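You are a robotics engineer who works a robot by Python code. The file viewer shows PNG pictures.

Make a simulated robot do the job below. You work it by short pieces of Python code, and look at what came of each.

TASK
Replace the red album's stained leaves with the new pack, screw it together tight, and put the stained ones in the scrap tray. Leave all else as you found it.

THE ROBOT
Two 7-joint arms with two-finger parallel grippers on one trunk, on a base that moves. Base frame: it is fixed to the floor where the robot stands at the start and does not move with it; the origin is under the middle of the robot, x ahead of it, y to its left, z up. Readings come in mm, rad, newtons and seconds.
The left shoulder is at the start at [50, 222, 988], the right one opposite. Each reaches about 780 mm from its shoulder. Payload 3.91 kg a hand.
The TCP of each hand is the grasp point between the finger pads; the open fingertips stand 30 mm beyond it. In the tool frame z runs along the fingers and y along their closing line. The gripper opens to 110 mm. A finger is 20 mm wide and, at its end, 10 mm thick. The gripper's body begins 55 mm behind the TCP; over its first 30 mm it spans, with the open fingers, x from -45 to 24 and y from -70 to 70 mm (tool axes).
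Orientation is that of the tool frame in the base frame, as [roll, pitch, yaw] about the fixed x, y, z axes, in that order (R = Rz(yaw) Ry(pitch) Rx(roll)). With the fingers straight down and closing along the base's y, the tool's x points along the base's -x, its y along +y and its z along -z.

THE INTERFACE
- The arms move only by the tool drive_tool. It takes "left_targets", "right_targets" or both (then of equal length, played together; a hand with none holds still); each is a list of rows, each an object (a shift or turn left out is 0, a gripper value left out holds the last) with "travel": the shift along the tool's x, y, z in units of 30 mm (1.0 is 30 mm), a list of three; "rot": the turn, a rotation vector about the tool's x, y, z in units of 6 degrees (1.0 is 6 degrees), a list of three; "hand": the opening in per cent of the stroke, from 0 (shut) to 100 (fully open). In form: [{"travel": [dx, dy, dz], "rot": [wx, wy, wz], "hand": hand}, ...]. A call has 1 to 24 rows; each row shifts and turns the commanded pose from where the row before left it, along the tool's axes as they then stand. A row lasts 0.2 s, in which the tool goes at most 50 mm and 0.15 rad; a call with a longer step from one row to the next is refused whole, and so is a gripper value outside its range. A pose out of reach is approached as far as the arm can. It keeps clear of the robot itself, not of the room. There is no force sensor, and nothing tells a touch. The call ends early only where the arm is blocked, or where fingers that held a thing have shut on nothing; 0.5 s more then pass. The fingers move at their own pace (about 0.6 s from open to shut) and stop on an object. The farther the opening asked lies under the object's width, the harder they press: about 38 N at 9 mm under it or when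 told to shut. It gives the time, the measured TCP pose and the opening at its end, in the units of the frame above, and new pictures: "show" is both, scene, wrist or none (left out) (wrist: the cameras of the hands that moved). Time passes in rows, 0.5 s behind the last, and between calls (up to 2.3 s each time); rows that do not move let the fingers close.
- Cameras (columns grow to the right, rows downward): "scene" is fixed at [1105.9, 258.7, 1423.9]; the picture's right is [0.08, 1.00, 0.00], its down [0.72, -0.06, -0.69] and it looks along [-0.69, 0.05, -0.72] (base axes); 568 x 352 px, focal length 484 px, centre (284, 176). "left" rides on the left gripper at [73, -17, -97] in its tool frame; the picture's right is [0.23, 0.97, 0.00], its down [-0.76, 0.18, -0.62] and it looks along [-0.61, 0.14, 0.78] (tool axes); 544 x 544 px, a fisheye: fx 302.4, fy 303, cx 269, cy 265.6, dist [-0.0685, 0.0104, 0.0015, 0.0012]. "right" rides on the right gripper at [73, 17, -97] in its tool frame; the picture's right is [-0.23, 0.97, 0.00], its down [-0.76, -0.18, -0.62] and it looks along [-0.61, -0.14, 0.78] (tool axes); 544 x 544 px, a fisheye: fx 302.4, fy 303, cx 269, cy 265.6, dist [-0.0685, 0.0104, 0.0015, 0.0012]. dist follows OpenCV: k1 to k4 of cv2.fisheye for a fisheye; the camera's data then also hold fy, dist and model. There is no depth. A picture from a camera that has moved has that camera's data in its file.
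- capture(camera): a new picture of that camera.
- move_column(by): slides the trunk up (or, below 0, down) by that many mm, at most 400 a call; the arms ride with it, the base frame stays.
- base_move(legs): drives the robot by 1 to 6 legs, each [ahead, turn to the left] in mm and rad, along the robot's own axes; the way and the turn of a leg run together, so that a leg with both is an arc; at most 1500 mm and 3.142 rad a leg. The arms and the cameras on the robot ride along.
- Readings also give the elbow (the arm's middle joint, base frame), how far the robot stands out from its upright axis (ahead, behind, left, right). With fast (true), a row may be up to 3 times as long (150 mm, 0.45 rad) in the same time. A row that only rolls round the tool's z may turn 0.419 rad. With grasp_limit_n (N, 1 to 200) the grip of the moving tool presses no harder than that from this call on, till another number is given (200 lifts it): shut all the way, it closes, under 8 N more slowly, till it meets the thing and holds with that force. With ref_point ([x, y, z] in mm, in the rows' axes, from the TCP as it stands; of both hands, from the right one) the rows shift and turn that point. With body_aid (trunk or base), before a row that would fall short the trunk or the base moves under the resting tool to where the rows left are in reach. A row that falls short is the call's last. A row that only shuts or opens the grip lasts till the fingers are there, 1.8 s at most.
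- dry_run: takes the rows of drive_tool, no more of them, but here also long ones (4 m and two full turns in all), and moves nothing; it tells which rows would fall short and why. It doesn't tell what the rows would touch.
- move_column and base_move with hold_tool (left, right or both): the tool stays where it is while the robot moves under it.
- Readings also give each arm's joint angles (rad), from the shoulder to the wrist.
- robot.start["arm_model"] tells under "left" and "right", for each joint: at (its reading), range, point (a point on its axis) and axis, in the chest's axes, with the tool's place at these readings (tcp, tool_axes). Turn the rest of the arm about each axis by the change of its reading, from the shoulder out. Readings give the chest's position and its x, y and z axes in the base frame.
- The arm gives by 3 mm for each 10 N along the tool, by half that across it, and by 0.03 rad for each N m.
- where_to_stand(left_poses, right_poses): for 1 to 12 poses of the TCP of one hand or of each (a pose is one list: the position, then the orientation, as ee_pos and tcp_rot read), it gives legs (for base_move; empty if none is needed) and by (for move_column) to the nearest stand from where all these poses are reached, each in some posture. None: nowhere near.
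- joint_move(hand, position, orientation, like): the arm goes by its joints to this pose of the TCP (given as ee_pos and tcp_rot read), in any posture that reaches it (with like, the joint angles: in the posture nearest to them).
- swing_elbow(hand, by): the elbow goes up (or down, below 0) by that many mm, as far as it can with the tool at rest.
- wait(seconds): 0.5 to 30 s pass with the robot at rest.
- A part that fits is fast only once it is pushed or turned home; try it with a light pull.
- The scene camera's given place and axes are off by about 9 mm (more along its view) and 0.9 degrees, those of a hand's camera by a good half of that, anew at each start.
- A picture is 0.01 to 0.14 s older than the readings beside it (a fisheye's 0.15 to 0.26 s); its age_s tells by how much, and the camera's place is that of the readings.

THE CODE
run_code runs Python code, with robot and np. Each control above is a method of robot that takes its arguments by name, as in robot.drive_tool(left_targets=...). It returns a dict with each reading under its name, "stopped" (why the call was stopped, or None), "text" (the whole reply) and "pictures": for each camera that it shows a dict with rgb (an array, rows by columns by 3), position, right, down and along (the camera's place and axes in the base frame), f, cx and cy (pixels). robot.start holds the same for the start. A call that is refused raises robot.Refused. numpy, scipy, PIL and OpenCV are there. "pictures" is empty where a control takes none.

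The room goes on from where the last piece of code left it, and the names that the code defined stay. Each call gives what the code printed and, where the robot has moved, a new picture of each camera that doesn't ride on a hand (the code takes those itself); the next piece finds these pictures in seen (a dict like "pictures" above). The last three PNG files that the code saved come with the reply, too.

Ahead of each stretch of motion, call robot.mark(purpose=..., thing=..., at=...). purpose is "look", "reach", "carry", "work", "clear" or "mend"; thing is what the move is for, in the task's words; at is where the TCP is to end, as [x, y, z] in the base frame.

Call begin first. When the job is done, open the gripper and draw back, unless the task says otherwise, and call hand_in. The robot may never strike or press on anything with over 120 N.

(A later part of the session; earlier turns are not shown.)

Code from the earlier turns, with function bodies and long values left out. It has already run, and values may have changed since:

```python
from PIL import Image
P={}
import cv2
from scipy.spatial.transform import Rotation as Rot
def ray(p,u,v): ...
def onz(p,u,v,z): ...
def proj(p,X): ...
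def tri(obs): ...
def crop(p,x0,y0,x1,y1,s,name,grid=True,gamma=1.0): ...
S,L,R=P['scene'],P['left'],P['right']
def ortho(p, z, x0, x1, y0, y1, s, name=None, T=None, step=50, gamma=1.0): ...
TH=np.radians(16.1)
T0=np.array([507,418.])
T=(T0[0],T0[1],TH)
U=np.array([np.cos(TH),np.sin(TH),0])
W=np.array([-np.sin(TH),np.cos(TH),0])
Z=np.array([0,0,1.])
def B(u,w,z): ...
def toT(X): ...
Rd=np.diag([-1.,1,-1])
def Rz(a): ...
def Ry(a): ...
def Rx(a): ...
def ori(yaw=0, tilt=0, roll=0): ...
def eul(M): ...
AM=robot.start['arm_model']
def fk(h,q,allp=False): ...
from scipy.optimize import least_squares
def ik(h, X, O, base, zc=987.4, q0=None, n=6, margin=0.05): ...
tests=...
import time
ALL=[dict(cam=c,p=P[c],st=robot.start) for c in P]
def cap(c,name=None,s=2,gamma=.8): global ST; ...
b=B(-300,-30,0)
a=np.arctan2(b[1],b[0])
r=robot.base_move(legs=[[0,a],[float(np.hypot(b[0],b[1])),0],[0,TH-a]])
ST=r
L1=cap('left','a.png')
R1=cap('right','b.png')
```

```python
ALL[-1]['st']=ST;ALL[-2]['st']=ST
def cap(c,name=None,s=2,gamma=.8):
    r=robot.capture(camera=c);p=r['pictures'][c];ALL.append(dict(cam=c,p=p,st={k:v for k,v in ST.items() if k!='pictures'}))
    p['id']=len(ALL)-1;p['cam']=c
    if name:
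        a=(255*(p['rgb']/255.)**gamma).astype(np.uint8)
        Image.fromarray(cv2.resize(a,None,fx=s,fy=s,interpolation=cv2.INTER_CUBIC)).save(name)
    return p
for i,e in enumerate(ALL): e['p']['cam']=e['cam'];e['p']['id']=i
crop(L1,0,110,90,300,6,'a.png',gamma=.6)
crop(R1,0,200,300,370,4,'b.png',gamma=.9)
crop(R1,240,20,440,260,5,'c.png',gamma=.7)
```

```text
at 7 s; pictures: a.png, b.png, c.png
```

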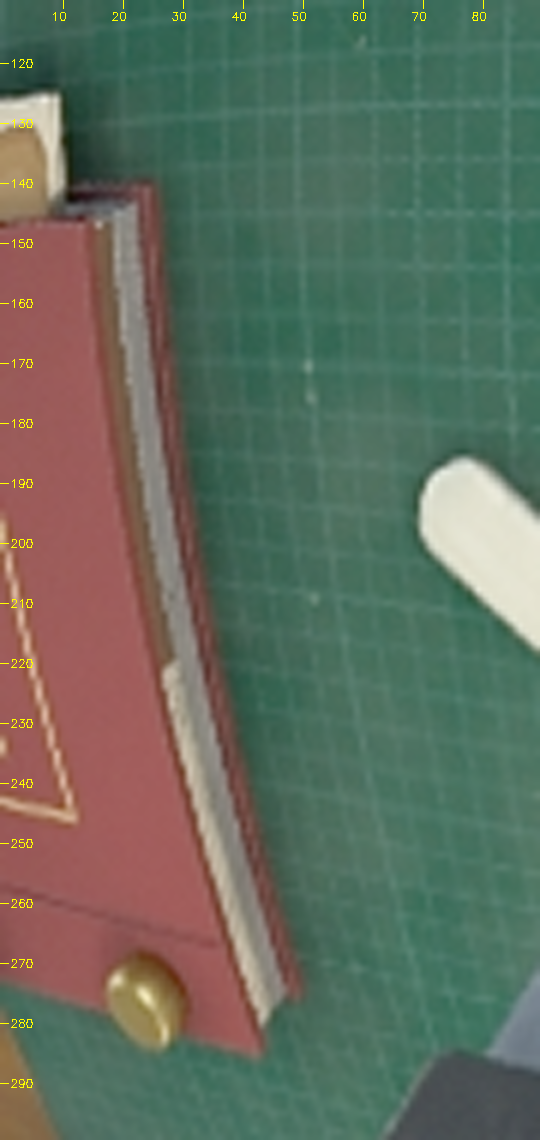

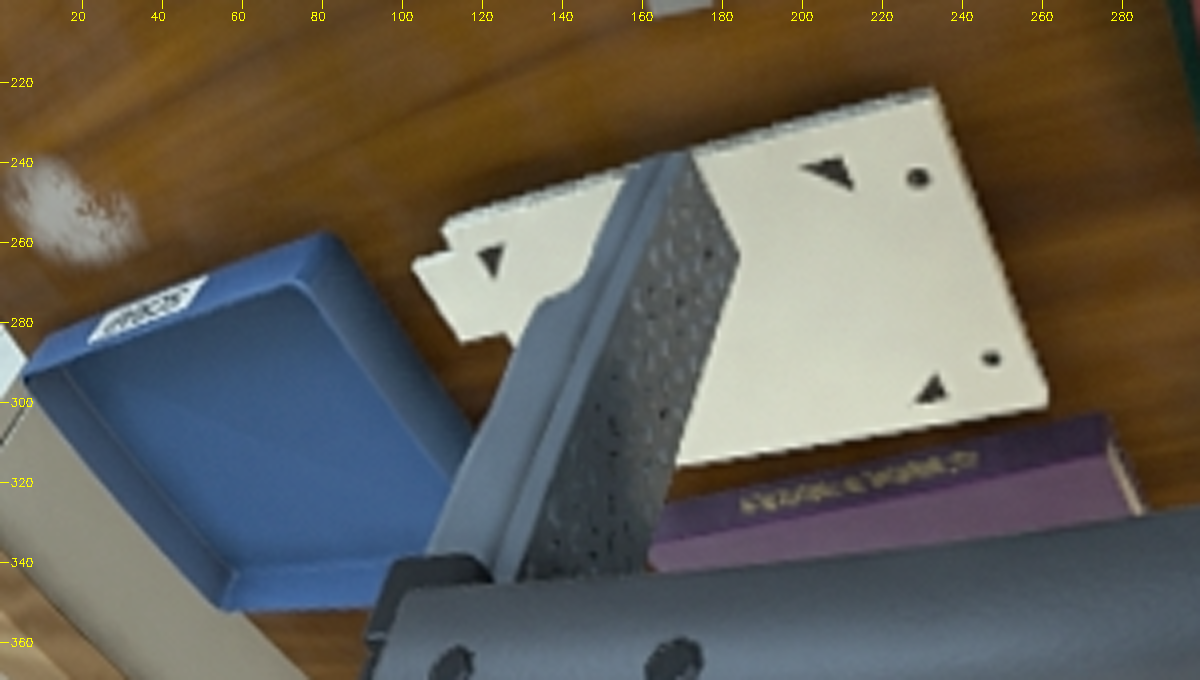

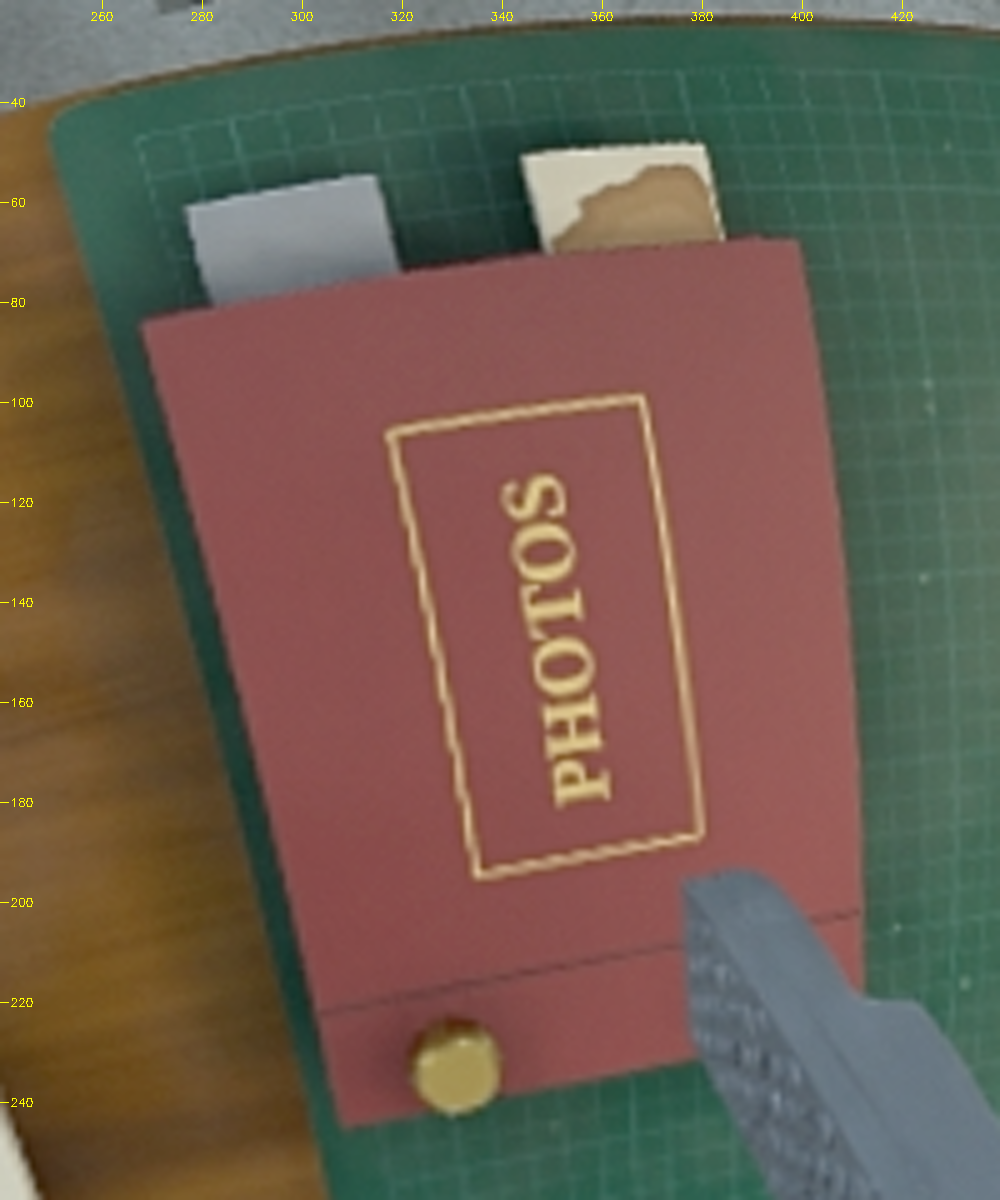

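```python
OBS={
'cFL':[(S,418.7,185.7),(L,328.7,325),(R1,399,67.5),(L1,14,146.5)],
'cFR':[(S,352.7,205.8),(R,534,208),(R1,267.8,84.5)],
'cBR':[(S,410.3,296),(R,527.7,286),(R1,308,245)],
'cBL':[(S,484.8,268.8),(L1,43.5,285.8)],
'st1':[(S,386.5,186.7),(L,283,311),(R1,343.7,50.7)],
'st2':[(S,405,181.7),(L,317,309.3),(R1,380.5,48.2)],
'gt1':[(S,353.2,199.5),(L,224.3,308.8),(R,535,191),(R1,276.7,61)],
'gt2':[(S,372.5,194.2),(L,257.5,308),(R1,314.7,54.3)],
'f1':[(S,382.3,212),(R1,317.5,106.3)],'f2':[(S,408.3,203.6),(R1,367.7,99)],
'f3':[(S,441.5,247.6),(R1,380,186.5),(L1,12,246)],'f4':[(S,413.5,257.2),(R1,335,194.8)],
'sR':[(S,423,278.5),(R,539.5,278.5),(R1,331,234.5)],'sL':[(S,465.3,263.3),(L1,22.5,277.5)],
'n1':[(S,348.5,289.5),(R,498.5,287),(R1,233,223.3)],'nh1':[(S,348.3,306.4),(R,493.2,297.7),(R1,229,243.8)],
'nh2':[(R,491,319.7),(R1,247.2,289)],'n2':[(S,230.5,329.5),(R1,109.5,256)],'nt1':[(S,215.7,343.7),(R1,102.3,265.5)],
'm1':[(S,447,205),(R1,425.7,101.5),(L1,51.5,175.5)],'m2':[(S,445.3,202.8),(R1,425,96.3),(L1,51,170.5)],
'm3':[(S,458,223),(R1,424.3,135),(L1,52,209.2)],'m4':[(S,474,287),(R1,432.3,216)],
'k1':[(S,300,214.7),(R,490.3,204),(R1,180.5,82)],'k2':[(S,312,214.3),(R,499.5,203.7),(R1,200,82)],
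'k3':[(S,316,269.3),(R,484.5,263.5),(R1,197,179.5)],'k4':[(S,302.7,269.3),(R,475.5,265),(R1,179,178.5)],
}
CAL={c:np.zeros(6) for c in ['scene','left','right']};IMC={}
def fix(p,d=None,e=None):
    if d is None: d=CAL[p['cam']]
    if e is None: e=IMC.get(p['id'],np.zeros(6))
    M=np.stack([p['right'],p['down'],p['along']],1); u_,s_,v_=np.linalg.svd(M);M=u_@v_
    q=dict(p);q['position']=np.array(p['position'])+M@(d[:3]+e[:3]);M=M@Rot.from_rotvec(d[3:6]+e[3:]).as_matrix()
    q['right'],q['down'],q['along']=M.T;return q
def BA(verbose=True):
    global PT
    names=list(OBS);cams=list(CAL);ims={}
    for n in names:
        for o in OBS[n]: ims[o[0]['id']]=o[0]
    ids=sorted(ims)
    by={i:[(k,o[1],o[2]) for k,n in enumerate(names) for o in OBS[n] if o[0]['id']==i] for i in ids}
    x0=np.r_[np.concatenate([CAL[c] for c in cams]),np.zeros(6*len(ids)),np.concatenate([tri([(fix(o[0]),o[1],o[2]) for o in OBS[n]])[0] for n in names])]
    sc={'scene':np.r_[5,5,8,.009,.009,.009],'left':np.r_[3,3,4,.0055,.0055,.0055],'right':np.r_[3,3,4,.0055,.0055,.0055]}
    def f(x,det=False):
        C={c:x[6*i:6*i+6] for i,c in enumerate(cams)};E=x[18:18+6*len(ids)].reshape(-1,6);X=x[18+6*len(ids):].reshape(-1,3)
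        res=[]
        for j,i in enumerate(ids):
            a=np.array(by[i]);r=(proj(fix(ims[i],C[ims[i]['cam']],E[j]),X[a[:,0].astype(int)])-a[:,1:])
            if det: print(i,ims[i]['cam'],'rms',np.sqrt((r**2).mean()).round(2),[(names[int(k)],v.round(1)) for k,v in zip(a[:,0],r) if np.abs(v).max()>.9])
            res.append(r.ravel()/.4)
            res.append(E[j]/(np.r_[.4,.4,.4,.001,.001,.001]*(0.02 if ims[i]['cam']=='scene' else 1)))
        for c in cams: res.append(C[c]/sc[c])
        for g in (('m',),('k',),('c','f')):
            z=np.array([X[k,2] for k,n in enumerate(names) if n[0] in g]);res.append((z-z.mean())/.3)
        return np.concatenate(res)
    r=least_squares(f,x0,x_scale='jac',loss='soft_l1',f_scale=2)
    x=r.x
    for i,c in enumerate(cams): CAL[c]=x[6*i:6*i+6]
    for j,i in enumerate(ids): IMC[i]=x[18+6*j:24+6*j]
    X=x[18+6*len(ids):].reshape(-1,3);PT=dict(zip(names,X))
    sd=np.sqrt(np.diag(np.linalg.inv(r.jac.T@r.jac)))
    f(x,True)
    for i,c in enumerate(cams): print(c,CAL[c][:3].round(1),np.degrees(CAL[c][3:]).round(2),'sd',sd[6*i:6*i+3].round(1))
    if verbose:
        for k,n in enumerate(names): print(n,toT(X[k]),sd[18+6*len(ids)+3*k:][:3].round(1))
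BA()
ortho(fix(R1),757,-20,500,-700,300,1.2,'a.png',T=T)
```

```text
0 scene rms 1.36 [('m4', array([ 4.7, -8.5]))]
1 left rms 0.18 []
2 right rms 0.39 [('n1', array([ 0.4, -1.2]))]
3 left rms 0.24 []
4 right rms 4.1 [('m4', array([-29. ,   0.2]))]
scene [  4.8   0.  -10.2] [ 0.42  0.4  -0.7 ] sd [3.7 3.5 4.2]
left [-5.1 -2.3  2.4] [ 0.54  0.16 -0.09] sd [2.5 2.5 2.9]
right [ 1.2 -0.6 -5.1] [ 0.32 -0.12  0.05] sd [2.3 2.4 3. ]
cFL [ 43.2 149.  760.5] [2.6 2.3 2.9]
cFR [ 45.1   8.7 760.4] [2.7 2.4 2.9]
cBR [244.2  11.9 760.7] [3.1 2.6 2.9]
cBL [242.1 153.2 760.7] [3.  2.6 2.9]
st1 [ 20.6  93.2 754.5] [2.6 2.3 3. ]
st2 [ 20.3 133.6 754.7] [2.6 2.3 3. ]
gt1 [ 22.1  23.5 747. ] [2.7 2.3 3. ]
gt2 [ 21.6  63.6 746.9] [2.7 2.3 3. ]
f1 [ 78.2  52.1 760.7] [2.7 2.4 2.9]
f2 [ 76.9 106.6 760.8] [2.7 2.3 2.9]
f3 [182.  108.9 760.8] [2.9 2.4 2.9]
f4 [182.9  53.9 760.8] [2.9 2.5 2.9]
sR [228.4  41.4 771.1] [3.  2.5 2.9]
sL [226.6 122.2 770.8] [3.  2.6 3. ]
n1 [197.4 -71.8 753.4] [3.  2.6 2.9]
nh1 [224.3 -85.2 754. ] [3.1 2.6 2.9]
nh2 [304.1 -84.4 753.7] [3.5 2.8 3.3]
n2 [ 198.7 -266.8  753. ] [3.2 2.9 3. ]
nt1 [ 212.  -292.8  751.1] [3.3 3.  3.1]
m1 [ 87.4 189.5 736.6] [2.7 2.3 2.9]
m2 [ 81.  189.3 736.6] [2.7 2.3 2.9]
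m3 [131.5 183.6 736.6] [2.8 2.4 2.9]
m4 [243.5 148.6 736.4] [ 3.3 10.5  3. ]
k1 [ 14.3 -81.5 736.2] [2.8 2.5 2.9]
k2 [ 22.1 -60.7 736.3] [2.8 2.4 2.9]
k3 [ 135.6 -100.5  736.3] [3.  2.6 2.9]
k4 [ 127.6 -121.8  736.3] [3.  2.6 2.9]
at 7 s; pictures: a.png
```

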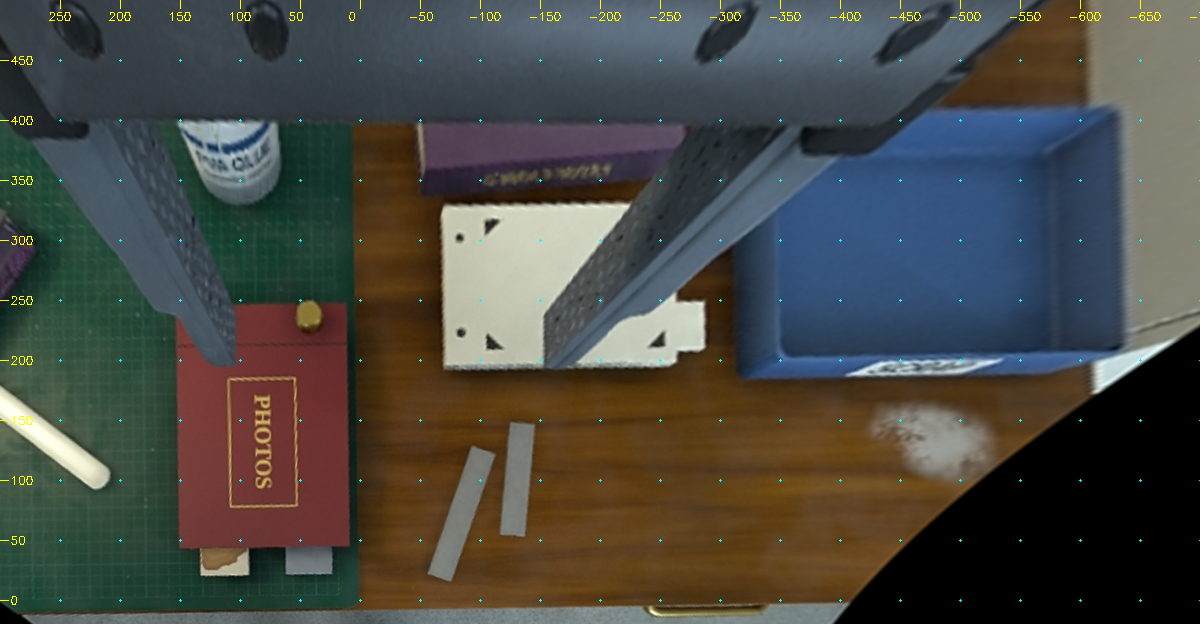

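```python
del OBS['m4']
def pose(st,h): return np.array(st[h+'_ee_pos'],float),Rot.from_euler('xyz',st[h+'_tcp_rot']).as_matrix()
def overlay(p,pts,x0,y0,x1,y1,s,name=None,gamma=.7,lines=(),col=(255,0,255),fx=True):
    a=(255*(p['rgb'][y0:y1,x0:x1]/255.)**gamma).astype(np.uint8)
    im=cv2.resize(a,None,fx=s,fy=s,interpolation=cv2.INTER_CUBIC).copy();q=fix(p) if fx else p
    st=10 if (x1-x0)<200 else 20 if (x1-x0)<330 else 50
    for x in range((x0//st+1)*st,x1,st):
        X=int((x-x0+.5)*s); cv2.line(im,(X,0),(X,8),(255,255,0),1); cv2.putText(im,str(x),(X-12,20),0,0.38,(255,255,0),1)
    for y in range((y0//st+1)*st,y1,st):
        Y=int((y-y0+.5)*s); cv2.line(im,(0,Y),(8,Y),(255,255,0),1); cv2.putText(im,str(y),(10,Y+4),0,0.38,(255,255,0),1)
    cv=lambda X:((proj(q,X)-[x0,y0]+.5)*s-.5)
    if len(pts):
        for u,v in cv(pts): cv2.circle(im,(int(round(u)),int(round(v))),2,col,-1)
    for l in lines: cv2.polylines(im,[np.round(cv(l)*16).astype(np.int32)],False,(0,255,255),1,cv2.LINE_AA,4)
    if name: Image.fromarray(im).save(name)
    return im
def tips(st,h):
    X,O=pose(st,h);g=st[h+'_grip_width']/2
    return np.array([X+O@[x,s*(g+t),30] for s in(-1,1) for x in(-10,10) for t in (0,10)])
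overlay(L1,tips(ST,'left'),110,170,440,320,4,'a.png')
overlay(R1,tips(ST,'right'),110,170,440,320,4,'b.png')
S1=cap('scene')
overlay(S1,np.r_[tips(ST,'right'),tips(ST,'left')],320,40,568,200,5,'c.png')
print(toT(tri([(fix(S),532,342),(fix(L1),40,361)])[0]))
```

```text
[383.7 110.4 807.9]
at 7 s; pictures: a.png, b.png, c.png
```

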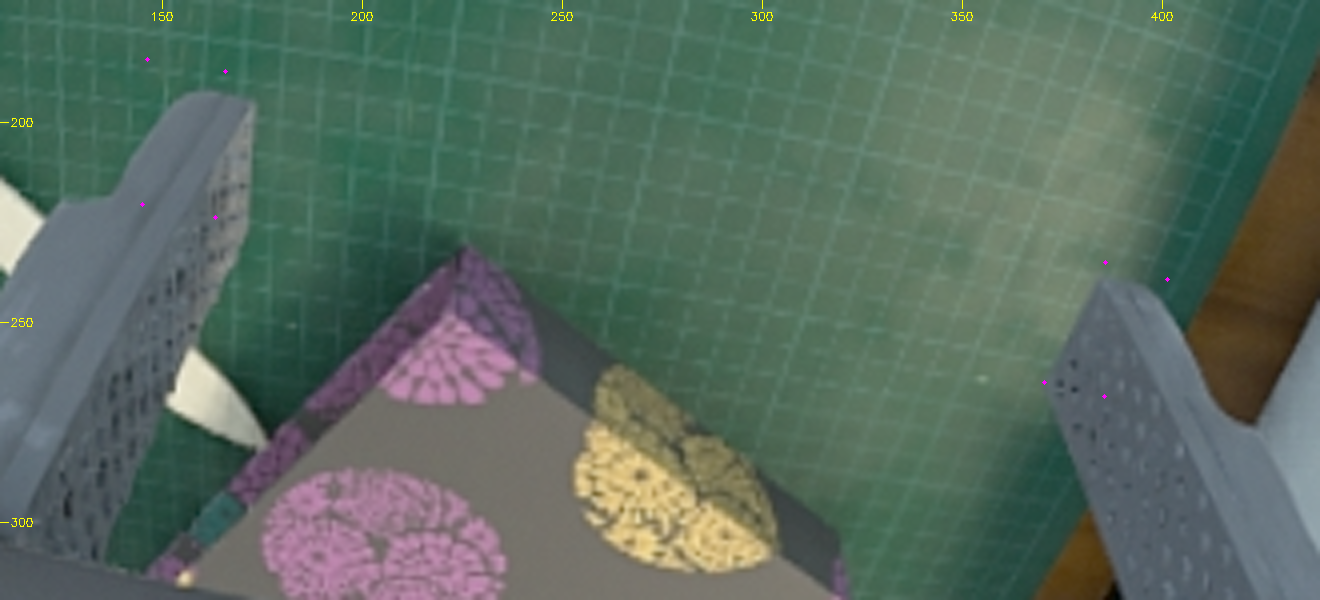

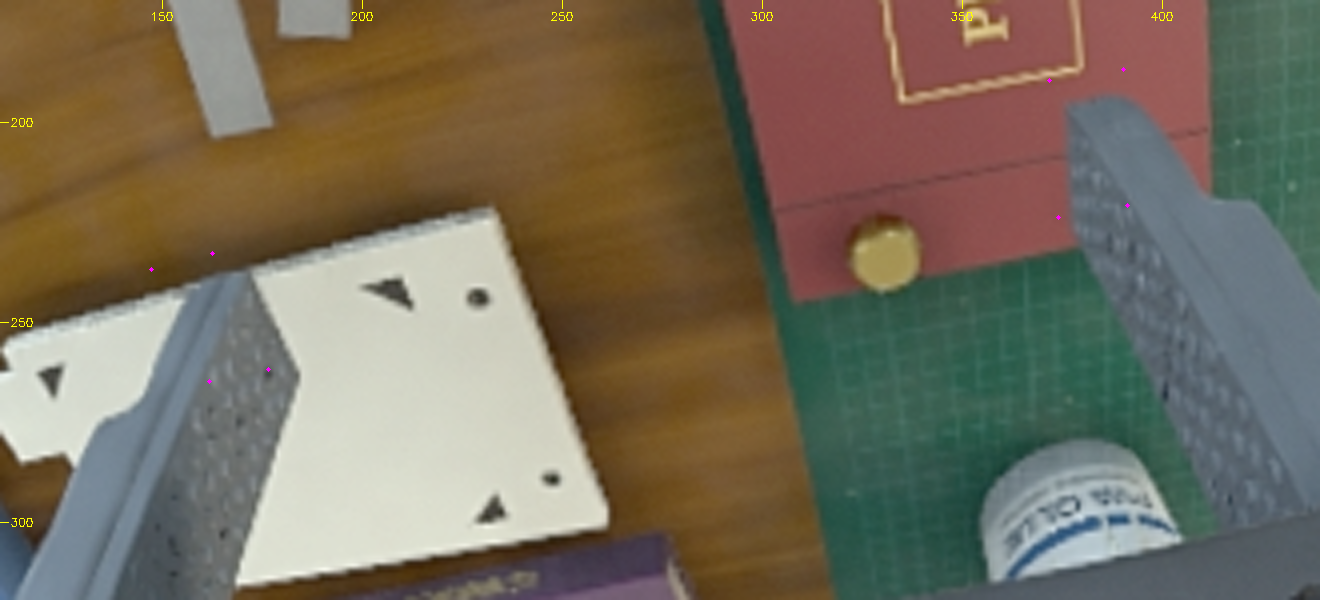

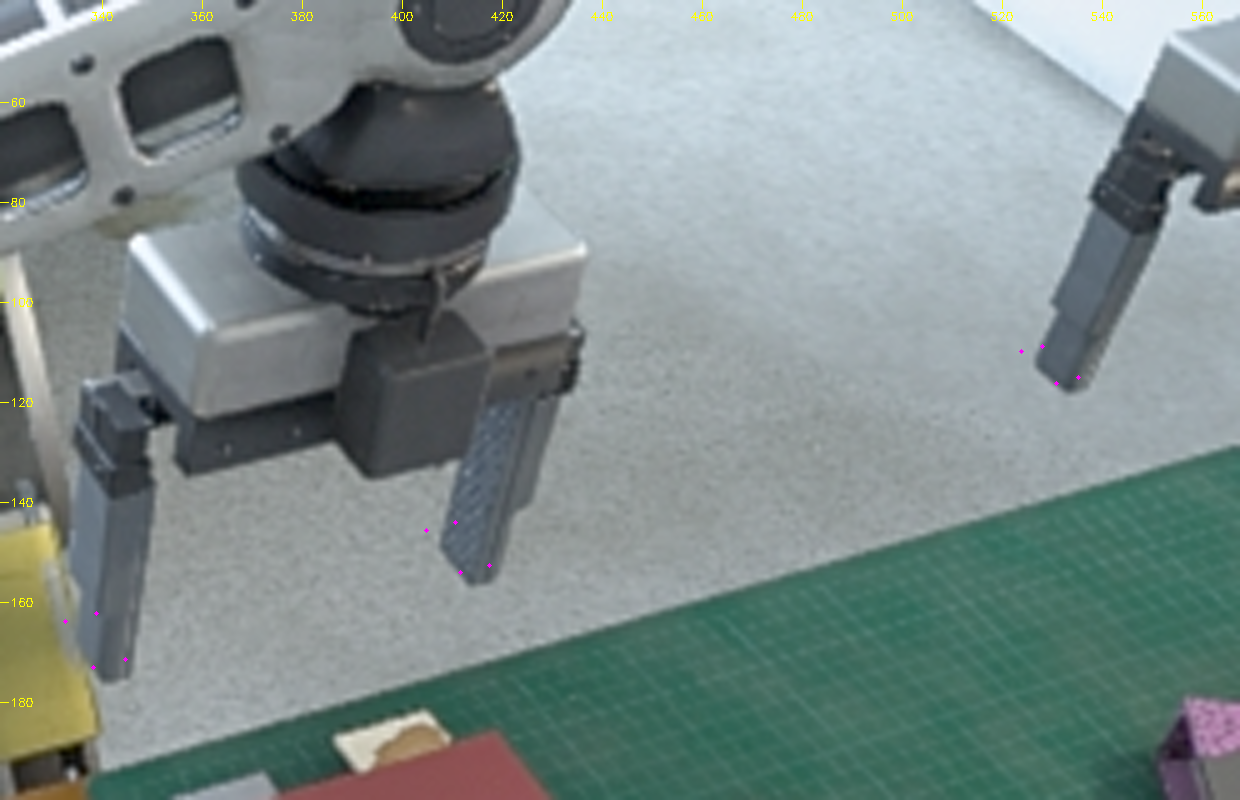

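```python
ST1=ST
# fingertip observations: (image, state, hand, sx, sy, u, v)
FO=[(L1,ST1,'left',1,-1,173.5,194.7),(L1,ST1,'left',-1,-1,172,228),(L1,ST1,'left',1,1,386,239),(L1,ST1,'left',-1,1,370.5,265.5),
(R1,ST1,'right',1,-1,171.7,237),(R1,ST1,'right',-1,-1,184.5,263.5),(R1,ST1,'right',1,1,376,195.3),(R1,ST1,'right',-1,1,377,228),
(S,ST1,'right',1,1,407.8,149),(S,ST1,'right',-1,1,413,156.3),(S,ST1,'right',-1,-1,345.3,175)]
def BA(verbose=True):
    global PT,FG
    names=[n for n in OBS if len(OBS[n])>1];cams=list(CAL);ims={}
    for n in names:
        for o in OBS[n]: ims[o[0]['id']]=o[0]
    ids=sorted(ims)
    by={i:[(k,o[1],o[2]) for k,n in enumerate(names) for o in OBS[n] if o[0]['id']==i] for i in ids}
    x0=np.r_[np.concatenate([CAL[c] for c in cams]),np.zeros(6*len(ids)),np.concatenate([tri([(fix(o[0]),o[1],o[2]) for o in OBS[n]])[0] for n in names]),9,0,30]
    sc={'scene':np.r_[5,5,8,.009,.009,.009],'left':np.r_[3,3,4,.0055,.0055,.0055],'right':np.r_[3,3,4,.0055,.0055,.0055]}
    def f(x,det=False):
        g=x[-3:];x=x[:-3]
        C={c:x[6*i:6*i+6] for i,c in enumerate(cams)};E=x[18:18+6*len(ids)].reshape(-1,6);X=x[18+6*len(ids):].reshape(-1,3)
        res=[]
        for j,i in enumerate(ids):
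            a=np.array(by[i]);r=(proj(fix(ims[i],C[ims[i]['cam']],E[j]),X[a[:,0].astype(int)])-a[:,1:])
            if det: print(i,ims[i]['cam'],'rms',np.sqrt((r**2).mean()).round(2),'E',E[j][:3].round(1),(E[j][3:]*1e3).round(1),[(names[int(k)],v.round(1)) for k,v in zip(a[:,0],r) if np.abs(v).max()>1])
            res.append(r.ravel()/.4)
            res.append(E[j]/(np.r_[.4,.4,.4,.001,.001,.001]*(0.02 if ims[i]['cam']=='scene' else 1)))
        rr=[]
        for p,st,h,sx,sy,u,v in FO:
            Xt,O=pose(st,h);rr.append(proj(fix(p,C[p['cam']],np.zeros(6)),Xt+O@[sx*g[0],sy*(st[h+'_grip_width']/2+g[1]),g[2]])[0]-[u,v])
        if det: print('fingers',np.round(rr,1).tolist(),g.round(2))
        res.append(np.ravel(rr)/.7);res.append((g-[9,0,30])/[1,.5,.5])
        for c in cams: res.append(C[c]/sc[c])
        for gg in (('m',),('k',),('c','f')):
            z=np.array([X[k,2] for k,n in enumerate(names) if n[0] in gg]);res.append((z-z.mean())/.3)
        return np.concatenate(res)
    r=least_squares(f,x0,x_scale='jac',loss='soft_l1',f_scale=2)
    x=r.x;FG=x[-3:]
    for i,c in enumerate(cams): CAL[c]=x[6*i:6*i+6]
    for j,i in enumerate(ids): IMC[i]=x[18+6*j:24+6*j]
    X=x[18+6*len(ids):-3].reshape(-1,3);PT=dict(zip(names,X))
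    sd=np.sqrt(np.diag(np.linalg.inv(r.jac.T@r.jac)))
    f(x,True)
    for i,c in enumerate(cams): print(c,CAL[c][:3].round(1),np.degrees(CAL[c][3:]).round(2),'sd',sd[6*i:6*i+3].round(1))
    if verbose:
        for k,n in enumerate(names): print(n,toT(X[k]),sd[18+6*len(ids)+3*k:][:3].round(1))
BA()
```

```text
0 scene rms 0.16 E [-0.  0. -0.] [-0. -0. -0.] []
1 left rms 0.16 E [-0.1 -0.3 -0. ] [ 0.6 -0.2 -0.1] []
2 right rms 0.4 E [ 0.2  0.2 -0. ] [-0.1  0.3  0.5] [('n1', array([ 0.4, -1.3]))]
3 left rms 0.22 E [0.  0.2 0.1] [-0.2  0.3 -0.3] []
4 right rms 0.15 E [-0.  -0.2 -0.1] [ 0.2 -0.2 -0.1] []
fingers [[0.4, -0.5], [-0.6, -0.5], [-0.6, 0.1], [0.8, 1.2], [0.0, 0.1], [0.1, 0.4], [-0.5, 0.3], [0.1, -1.0], [-0.9, -0.3], [0.5, 0.6], [0.8, -0.4]] [ 9.56  0.13 30.06]
scene [ 5.  -1.  -8.2] [ 0.79  0.19 -0.38] sd [2.3 2.5 2.3]
left [-7.4 -3.5 -3.9] [0.55 0.14 0.13] sd [0.5 0.6 1. ]
right [ -2.5  -2.1 -10.4] [ 0.32 -0.16  0.14] sd [0.4 0.6 1. ]
cFL [ 38.1 146.4 764.4] [0.7 0.7 1. ]
cFR [ 39.7   6.6 764.3] [0.7 0.6 1. ]
cBR [238.6   9.2 764.5] [0.9 0.7 1. ]
cBL [237.  149.4 764.5] [1.1 1.  1. ]
st1 [ 15.5  90.8 758.7] [0.7 0.6 1.2]
st2 [ 15.2 131.1 758.8] [0.7 0.7 1.2]
gt1 [ 16.6  21.3 751.1] [0.7 0.6 1.1]
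gt2 [ 16.3  61.2 751.1] [0.8 0.6 1.2]
f1 [ 72.8  49.8 764.6] [0.7 0.6 1. ]
f2 [ 71.6 104.1 764.6] [0.8 0.7 1. ]
f3 [176.5 106.  764.7] [0.8 0.7 1. ]
f4 [177.4  51.2 764.6] [0.8 0.7 1. ]
sR [222.9  38.8 774.7] [0.9 0.7 1.2]
sL [221.5 118.6 774.5] [1.  1.  1.2]
n1 [191.6 -74.1 757.3] [0.9 0.7 1.2]
nh1 [218.5 -87.5 757.8] [0.9 0.8 1.2]
nh2 [297.8 -86.7 757.8] [1.7 0.9 1.8]
n2 [ 192.4 -268.2  757.1] [1.1 1.1 1.4]
nt1 [ 205.6 -294.2  755.3] [1.1 1.1 1.4]
m1 [ 82.2 186.5 740.8] [0.8 0.7 1.1]
m2 [ 75.9 186.5 740.8] [0.8 0.7 1.1]
m3 [126.3 180.5 740.8] [0.8 0.8 1.1]
k1 [  8.7 -83.4 740.4] [0.8 0.7 1.1]
k2 [ 16.5 -62.6 740.5] [0.8 0.7 1.1]
k3 [ 129.7 -102.5  740.6] [0.9 0.7 1.1]
k4 [ 121.7 -123.7  740.5] [0.9 0.8 1.1]
at 7 s; pictures: none, as the robot has not moved
```

```python
from scipy.interpolate import CubicSpline, PchipInterpolator
CMD={h:pose(ST,h) for h in('left','right')};GR={'left':110.,'right':110.}
def seg(A,Bp,n=None,ease=True,vmax=45,wmax=.14,ref=(0,0,0)):
    ref=np.array(ref,float)
    rv=Rot.from_matrix(Bp[1]@A[1].T).as_rotvec();a=A[0]+A[1]@ref;b=Bp[0]+Bp[1]@ref
    d=max(np.linalg.norm(Bp[0]-A[0])/vmax,np.linalg.norm(rv)/wmax)
    if n is None: n=max(1,int(np.ceil(d+(1 if ease and d>1 else 0))))
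    w=np.ones(n)
    if ease and n>2: w[0]=w[-1]=.5
    out=[]
    for s in np.cumsum(w)/w.sum():
        O=Rot.from_rotvec(rv*s).as_matrix()@A[1];out.append((a+(b-a)*s-O@ref,O))
    return out
def rows(h,poses,grips=None):
    X,O=CMD[h];out=[]
    for i,(X2,O2) in enumerate(poses):
        t=O.T@(X2-X)/30;w=np.degrees(Rot.from_matrix(O.T@O2).as_rotvec())/6
        t[np.abs(t)<1e-7]=0;w[np.abs(w)<1e-7]=0
        r={'travel':t.tolist(),'rot':w.tolist()}
        if grips is not None and grips[i] is not None: r['hand']=float(np.clip(grips[i]/1.1,0,100))
        out.append(r);X,O=X2,O2
    return out
def report(hs=('left','right')):
    for h in hs:
        X,O=pose(ST,h);e=Rot.from_matrix(O@CMD[h][1].T).as_rotvec();d=X-CMD[h][0]
        print(h,'T',toT(X),'err',np.round([d@U,d@W,d[2]],1),'rerr(mrad)',np.round(np.array([e@U,e@W,e[2]])*1e3),'grip',ST[h+'_grip_width'],'q',ST[h+'_joint angles'])
def drive(left=None,right=None,gl=None,gr=None,dry=False,quiet=False,**kw):
    global ST
    d={h:(list(p),g) for h,p,g in(('left',left,gl),('right',right,gr)) if p is not None}
    n=max(len(p) for p,g in d.values());a={}
    for h,(p,g) in d.items():
        if g is not None and np.isscalar(g): g=[g]*len(p)
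        if g is not None: g=list(g)+[None]*(n-len(g))
        p+= [p[-1]]*(n-len(p));a[h+'_targets']=rows(h,p,g)
    if dry:
        r=robot.dry_run(**a);print(r['text']);return r
    for i in range(0,n,24):
        r=robot.drive_tool(**{k:v[i:i+24] for k,v in a.items()},**kw);ST=r
        for h in d: CMD[h]=d[h][0][min(i+24,n)-1]
        if r['stopped'] or 'short' in r['text']:
            print('STOPPED',r['text']);report(d);raise RuntimeError('stopped')
    if not quiet: report(d)
    return r
def tipat(P_,O,t=(0,0,30)): return (np.array(P_)-O@np.array(t,float),O)
n=22;w=np.ones(n);w[0]=w[-1]=.5;ss=np.cumsum(w)/w.sum()
X0,O0=CMD['left'];X1=B(221.5,118.6,835);dO=Rot.from_matrix(ori()@O0.T).as_rotvec()
PL=[(X0+(X1-X0)*np.array([s,s,s**2]),Rz(np.radians(-165*s))@Rot.from_rotvec(dO*s).as_matrix()@O0) for s in ss]
OH=ori(35,30)
PR=seg(CMD['right'],tipat(B(80,50,790),OH,(9.5,0,30)),n=12)
drive(PL,PR,gl=45,gr=40,dry=True)
b=(229,307,.276)
for X,O in [PL[-1],(B(221.5,118.6,796),ori(-165)),(B(223,39,796),ori(-165))]: print(ik('left',X,O,b,q0=[1.3,1,-.5,1.2,1.7,-1.8,-2.4]))
print(toT(tri([(fix(L1),222,246),(fix(R1),544,140)])[0]))
```

```text
every row is in reach
(array([ 1.5860084 ,  0.52830686, -1.468664  ,  1.38972033,  1.56399275,
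       -1.6812609 , -2.01277226]), np.float64(0.06419475618456101))
(array([ 1.48744901,  0.53054103, -1.44491061,  1.39833168,  1.48549333,
       -1.64073518, -2.01417297]), np.float64(0.07517849835587806))
(array([ 1.4940621 ,  0.31210135, -1.45058474,  1.27694174,  1.47274733,
       -1.6419174 , -1.91750395]), np.float64(0.06974864226924055))
[123.6 397.8 765.3]
at 7 s; pictures: scene
```

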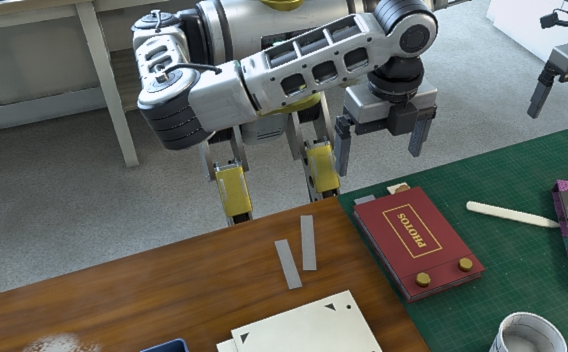

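```python
n=24;w=np.ones(n);w[0]=w[-1]=.5;ss=np.cumsum(w)/w.sum()
PL=[(X0+(X1-X0)*np.array([s,s,s**2]),Rz(np.radians(-195*s))@Rot.from_rotvec(dO*s).as_matrix()@O0) for s in ss]
robot.mark(purpose='reach',thing="red album's left screw",at=list(X1))
drive(PL,PR,gl=list(np.linspace(108,44,16)),gr=list(np.linspace(104,40,12)))
L2=cap('left','a.png');R2=cap('right','b.png')
```

```text
STOPPED clock: 11.3
left_ee_pos: [662.0, 615.2, 845.9]
left_tcp_rot: [3.141, 0.0, 0.318]
left_grip_width: 43.9
left_joint angles: [-1.162, 2.562, 1.115, 1.497, 1.93, -1.386, -2.293]
left_elbow: [409.0, 747.0, 1083.9]
left hand out of reach, approached as far as the arm can: row 22 (row 22: joint 1, 2 at its end (1 is at the shoulder); short by 10.0 mm and 0.07 rad)
right_ee_pos: [564.6, 483.3, 819.7]
right_tcp_rot: [-3.14, 0.523, -2.252]
right_grip_width: 39.8
right_joint angles: [1.628, 0.197, -1.63, 2.018, -2.044, 1.332, -1.861]
right_elbow: [629.4, 151.6, 1005.3]
left joints allow a turn about the tool's z of: [0.698, -5.236]
right joints allow a turn about the tool's z of: [5.585, -1.222]
trunk travel left (down, up): [-230.0, 253.0]
robot x, y, heading: [229.3, 308.9, 0.277]
stands out: [602.0, 293.0, 443.0, 317.0]
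chest position: [228.0, 308.1, 989.2]
chest axes: [[0.9624, 0.2718, 0.0], [-0.2718, 0.9624, 0.0], [0.0, 0.0, 1.0]]
left T [203.6 146.5 845.9] err [-17.9  27.9  10.9] rerr(mrad) [ -1.   0. 299.] grip 43.9 q [-1.162, 2.562, 1.115, 1.497, 1.93, -1.386, -2.293]
right T [ 73.4  46.8 819.7] err [-1.   0.7 -1. ] rerr(mrad) [-1. -0. -3.] grip 39.8 q [1.628, 0.197, -1.63, 2.018, -2.044, 1.332, -1.861]
Traceback (most recent call last):
  File "code13", line 4, in <module>
    drive(PL,PR,gl=list(np.linspace(108,44,16)),gr=list(np.linspace(104,40,12)))
    ~~~~~^^^^^^^^^^^^^^^^^^^^^^^^^^^^^^^^^^^^^^^^^^^^^^^^^^^^^^^^^^^^^^^^^^^^^^^
  File "code12", line 41, in drive
    print('STOPPED',r['text']);report(d);raise RuntimeError('stopped')
                                         ^^^^^^^^^^^^^^^^^^^^^^^^^^^^^
RuntimeError: stopped
at 11 s; pictures: scene
```

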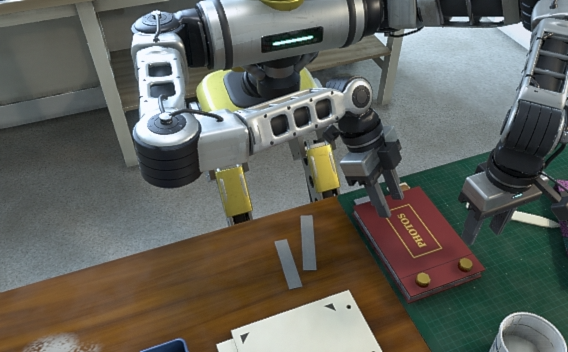

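```python
L2=cap('left','a.png');R2=cap('right','b.png');ST2=ST
qc=np.array(ST['left_joint angles'])
def w2(h,q):
    x,o=fk(h,q);Rb=np.array(ST['chest axes']).T;return Rb@x+ST['chest position'],Rb@o
qt,e=ik('left',B(221.5,118.6,850),ori(-195),b,q0=[1.5,.5,-1.5,1.4,1.5,-1.7,-2.5]);print(qt,e)
def showpath(qa,qb):
    for s in np.linspace(0,1,9):
        x,o=w2('left',qa+(qb-qa)*s);print(toT(x),round(np.degrees(np.arccos(-o[2,2]))),end=' | ')
    print()
showpath(qc,qt)
for qm in ([.3,1.57,0.0,1.85,1.83,-1.85,-2.4],[.9,1.4,-.6,1.85,1.8,-1.85,-2.4]):
    qm=np.array(qm);showpath(qc,qm);showpath(qm,qt);print()
```

```text
[ 1.78656813  0.52011205 -1.73483701  1.38144771  1.76477925 -1.55227745
 -2.55409164] 0.0048409384933437325
[204.5 147.  848.1] 0 | [204.9 329.7 914.8] 10 | [144.8 464.7 929.2] 10 | [ 90.1 520.1 876.5] 9 | [ 86.5 490.1 799.6] 18 | [127.7 396.2 752.9] 28 | [175.5 277.4 757.2] 30 | [204.4 175.5 796.1] 20 | code14:8: RuntimeWarning: invalid value encountered in arccos
  x,o=w2('left',qa+(qb-qa)*s);print(toT(x),round(np.degrees(np.arccos(-o[2,2]))),end=' | ')
Traceback (most recent call last):
  File "code14", line 10, in <module>
    showpath(qc,qt)
    ~~~~~~~~^^^^^^^
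  File "code14", line 8, in showpath
    x,o=w2('left',qa+(qb-qa)*s);print(toT(x),round(np.degrees(np.arccos(-o[2,2]))),end=' | ')
                                             ~~~~~^^^^^^^^^^^^^^^^^^^^^^^^^^^^^^^^
ValueError: cannot convert float NaN to integer
at 11 s; pictures: a.png, b.png
```

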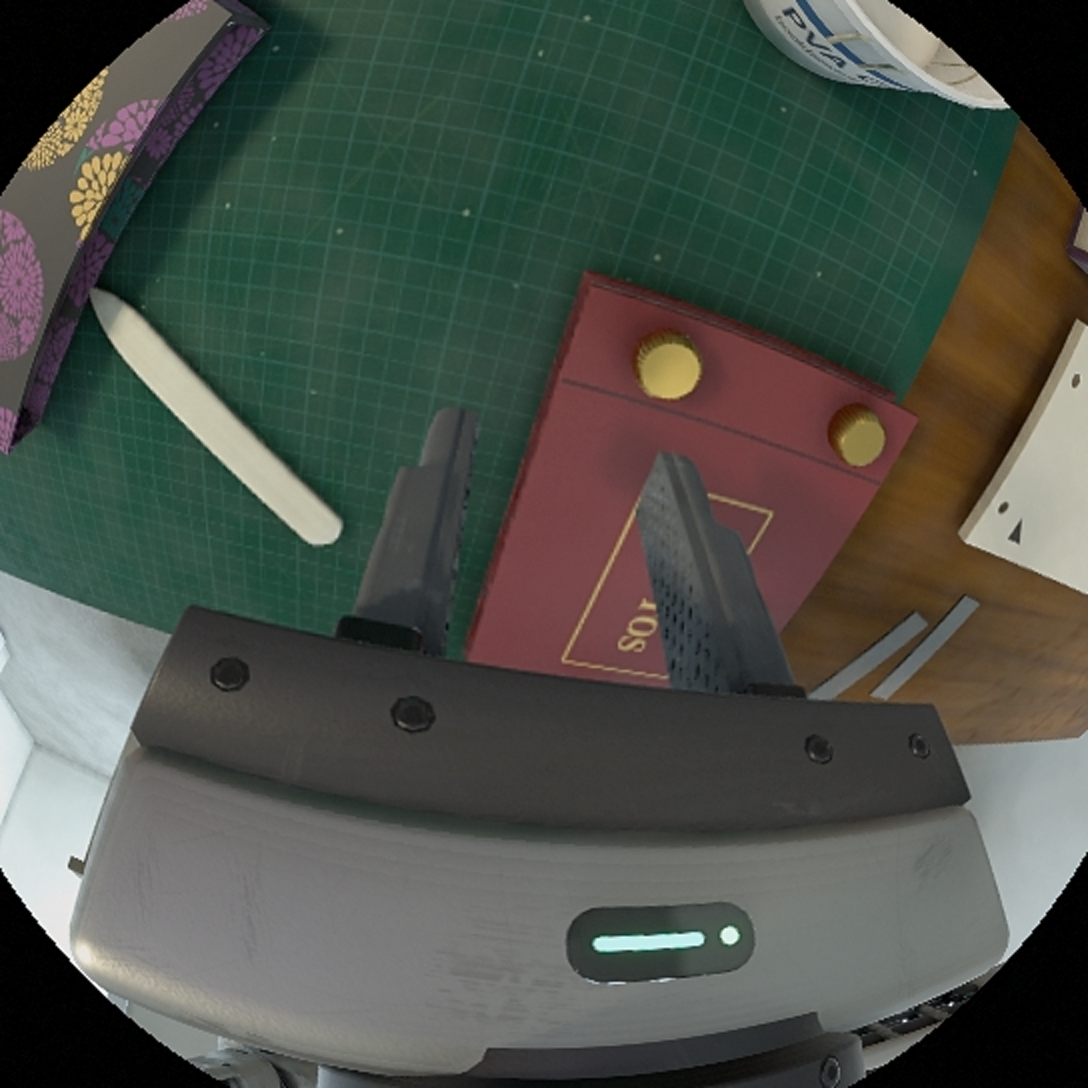

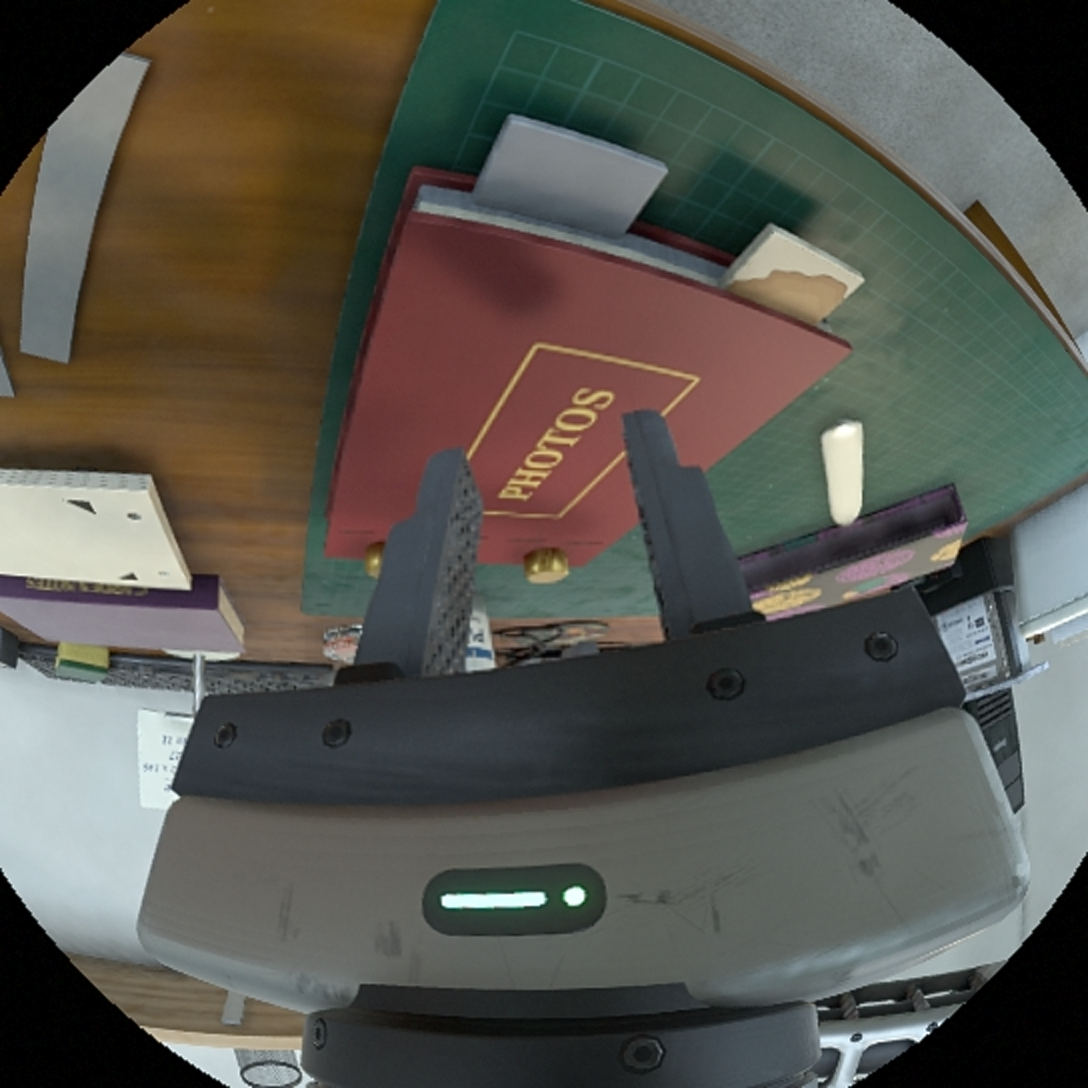

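```python
def showpath(qa,qb):
    for s in np.linspace(0,1,7):
        x,o=w2('left',qa+(qb-qa)*s);print(toT(x).round(),round(np.degrees(np.arccos(np.clip(-o[2,2],-1,1)))),end=' | ')
    print()
for qm in ([.3,1.57,0.0,1.85,1.83,-1.85,-2.4],[1.2,1.4,-1.,1.95,1.75,-1.7,-2.4],[1.5,1.4,-1.4,1.95,1.6,-1.67,-2.4]):
    qm=np.array(qm);showpath(qc,qm);showpath(qm,qt);print()
pts=np.array(list(PT.values()))
overlay(L2,pts,260,120,544,360,4,'a.png')
overlay(R2,pts,150,40,440,300,4,'b.png')
overlay(R2,pts,0,20,130,420,3,'c.png')
for p in (L2,R2):
    print({n:proj(fix(p),PT[n])[0].round(1).tolist() for n in PT})
```

```text
[204. 147. 848.] 0 | [195. 251. 900.] 7 | [160. 336. 935.] 10 | [114. 394. 947.] 8 | [ 72. 423. 936.] 3 | [ 45. 423. 914.] 3 | [ 35. 399. 891.] 10 | 
[ 35. 399. 891.] 10 | [ 64. 370. 851.] 19 | [102. 317. 824.] 26 | [138. 252. 814.] 28 | [168. 189. 816.] 24 | [193. 142. 828.] 14 | [221. 120. 852.] 0 | 

[204. 147. 848.] 0 | [192. 298. 919.] 12 | [132. 410. 952.] 15 | [ 71. 462. 932.] 9 | [ 44. 452. 887.] 3 | [ 52. 396. 853.] 9 | [ 70. 322. 849.] 10 | 
[ 70. 322. 849.] 10 | [102. 288. 841.] 13 | [131. 251. 836.] 14 | [156. 214. 834.] 13 | [179. 179. 836.] 11 | [200. 147. 842.] 6 | [221. 120. 852.] 0 | 

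[204. 147. 848.] 0 | [191. 319. 925.] 16 | [119. 446. 957.] 19 | [ 51. 500. 923.] 12 | [ 30. 482. 862.] 3 | [ 50. 418. 825.] 3 | [ 78. 349. 826.] 0 | 
[ 78. 349. 826.] 0 | [111. 315. 826.] 2 | [140. 279. 827.] 3 | [166. 241. 831.] 4 | [188. 201. 836.] 3 | [206. 160. 843.] 2 | [221. 120. 852.] 0 | 

{'cFL': [232.0, 345.6], 'cFR': [356.9, 361.4], 'cBR': [458.3, 208.5], 'cBL': [290.0, 146.6], 'st1': [278.8, 361.3], 'st2': [242.7, 356.1], 'gt1': [335.3, 362.1], 'gt2': [303.8, 358.7], 'f1': [335.3, 339.7], 'f2': [282.7, 332.8], 'f3': [322.6, 241.6], 'f4': [385.5, 257.0], 'sR': [429.4, 220.4], 'sL': [331.2, 187.7], 'n1': [482.5, 269.3], 'nh1': [502.5, 252.2], 'nh2': [537.5, 187.8], 'n2': [547.4, 295.3], 'nt1': [556.7, 290.4], 'm1': [200.7, 290.4], 'm2': [200.0, 295.1], 'm3': [213.8, 254.8], 'k1': [398.2, 363.9], 'k2': [389.5, 360.0], 'k3': [460.3, 304.8], 'k4': [466.6, 311.4]}
{'cFL': [426.7, 172.9], 'cFR': [206.0, 105.9], 'cBR': [162.8, 277.2], 'cBL': [292.8, 282.2], 'st1': [386.9, 112.5], 'st2': [432.9, 138.2], 'gt1': [256.1, 57.8], 'gt2': [335.3, 83.9], 'f1': [268.9, 169.4], 'f2': [350.0, 186.4], 'f3': [281.0, 256.9], 'f4': [219.9, 252.8], 'sR': [195.2, 283.0], 'sL': [274.3, 285.2], 'n1': [75.0, 243.3], 'nh1': [67.2, 256.5], 'nh2': [81.8, 285.6], 'n2': [-70.6, 236.3], 'nt1': [-77.3, 240.0], 'm1': [408.8, 192.4], 'm2': [413.5, 188.4], 'm3': [373.0, 216.5], 'k1': [38.3, 18.5], 'k2': [76.3, 29.6], 'k3': [34.8, 180.4], 'k4': [10.2, 173.7]}
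at 11 s; pictures: a.png, b.png, c.png
```

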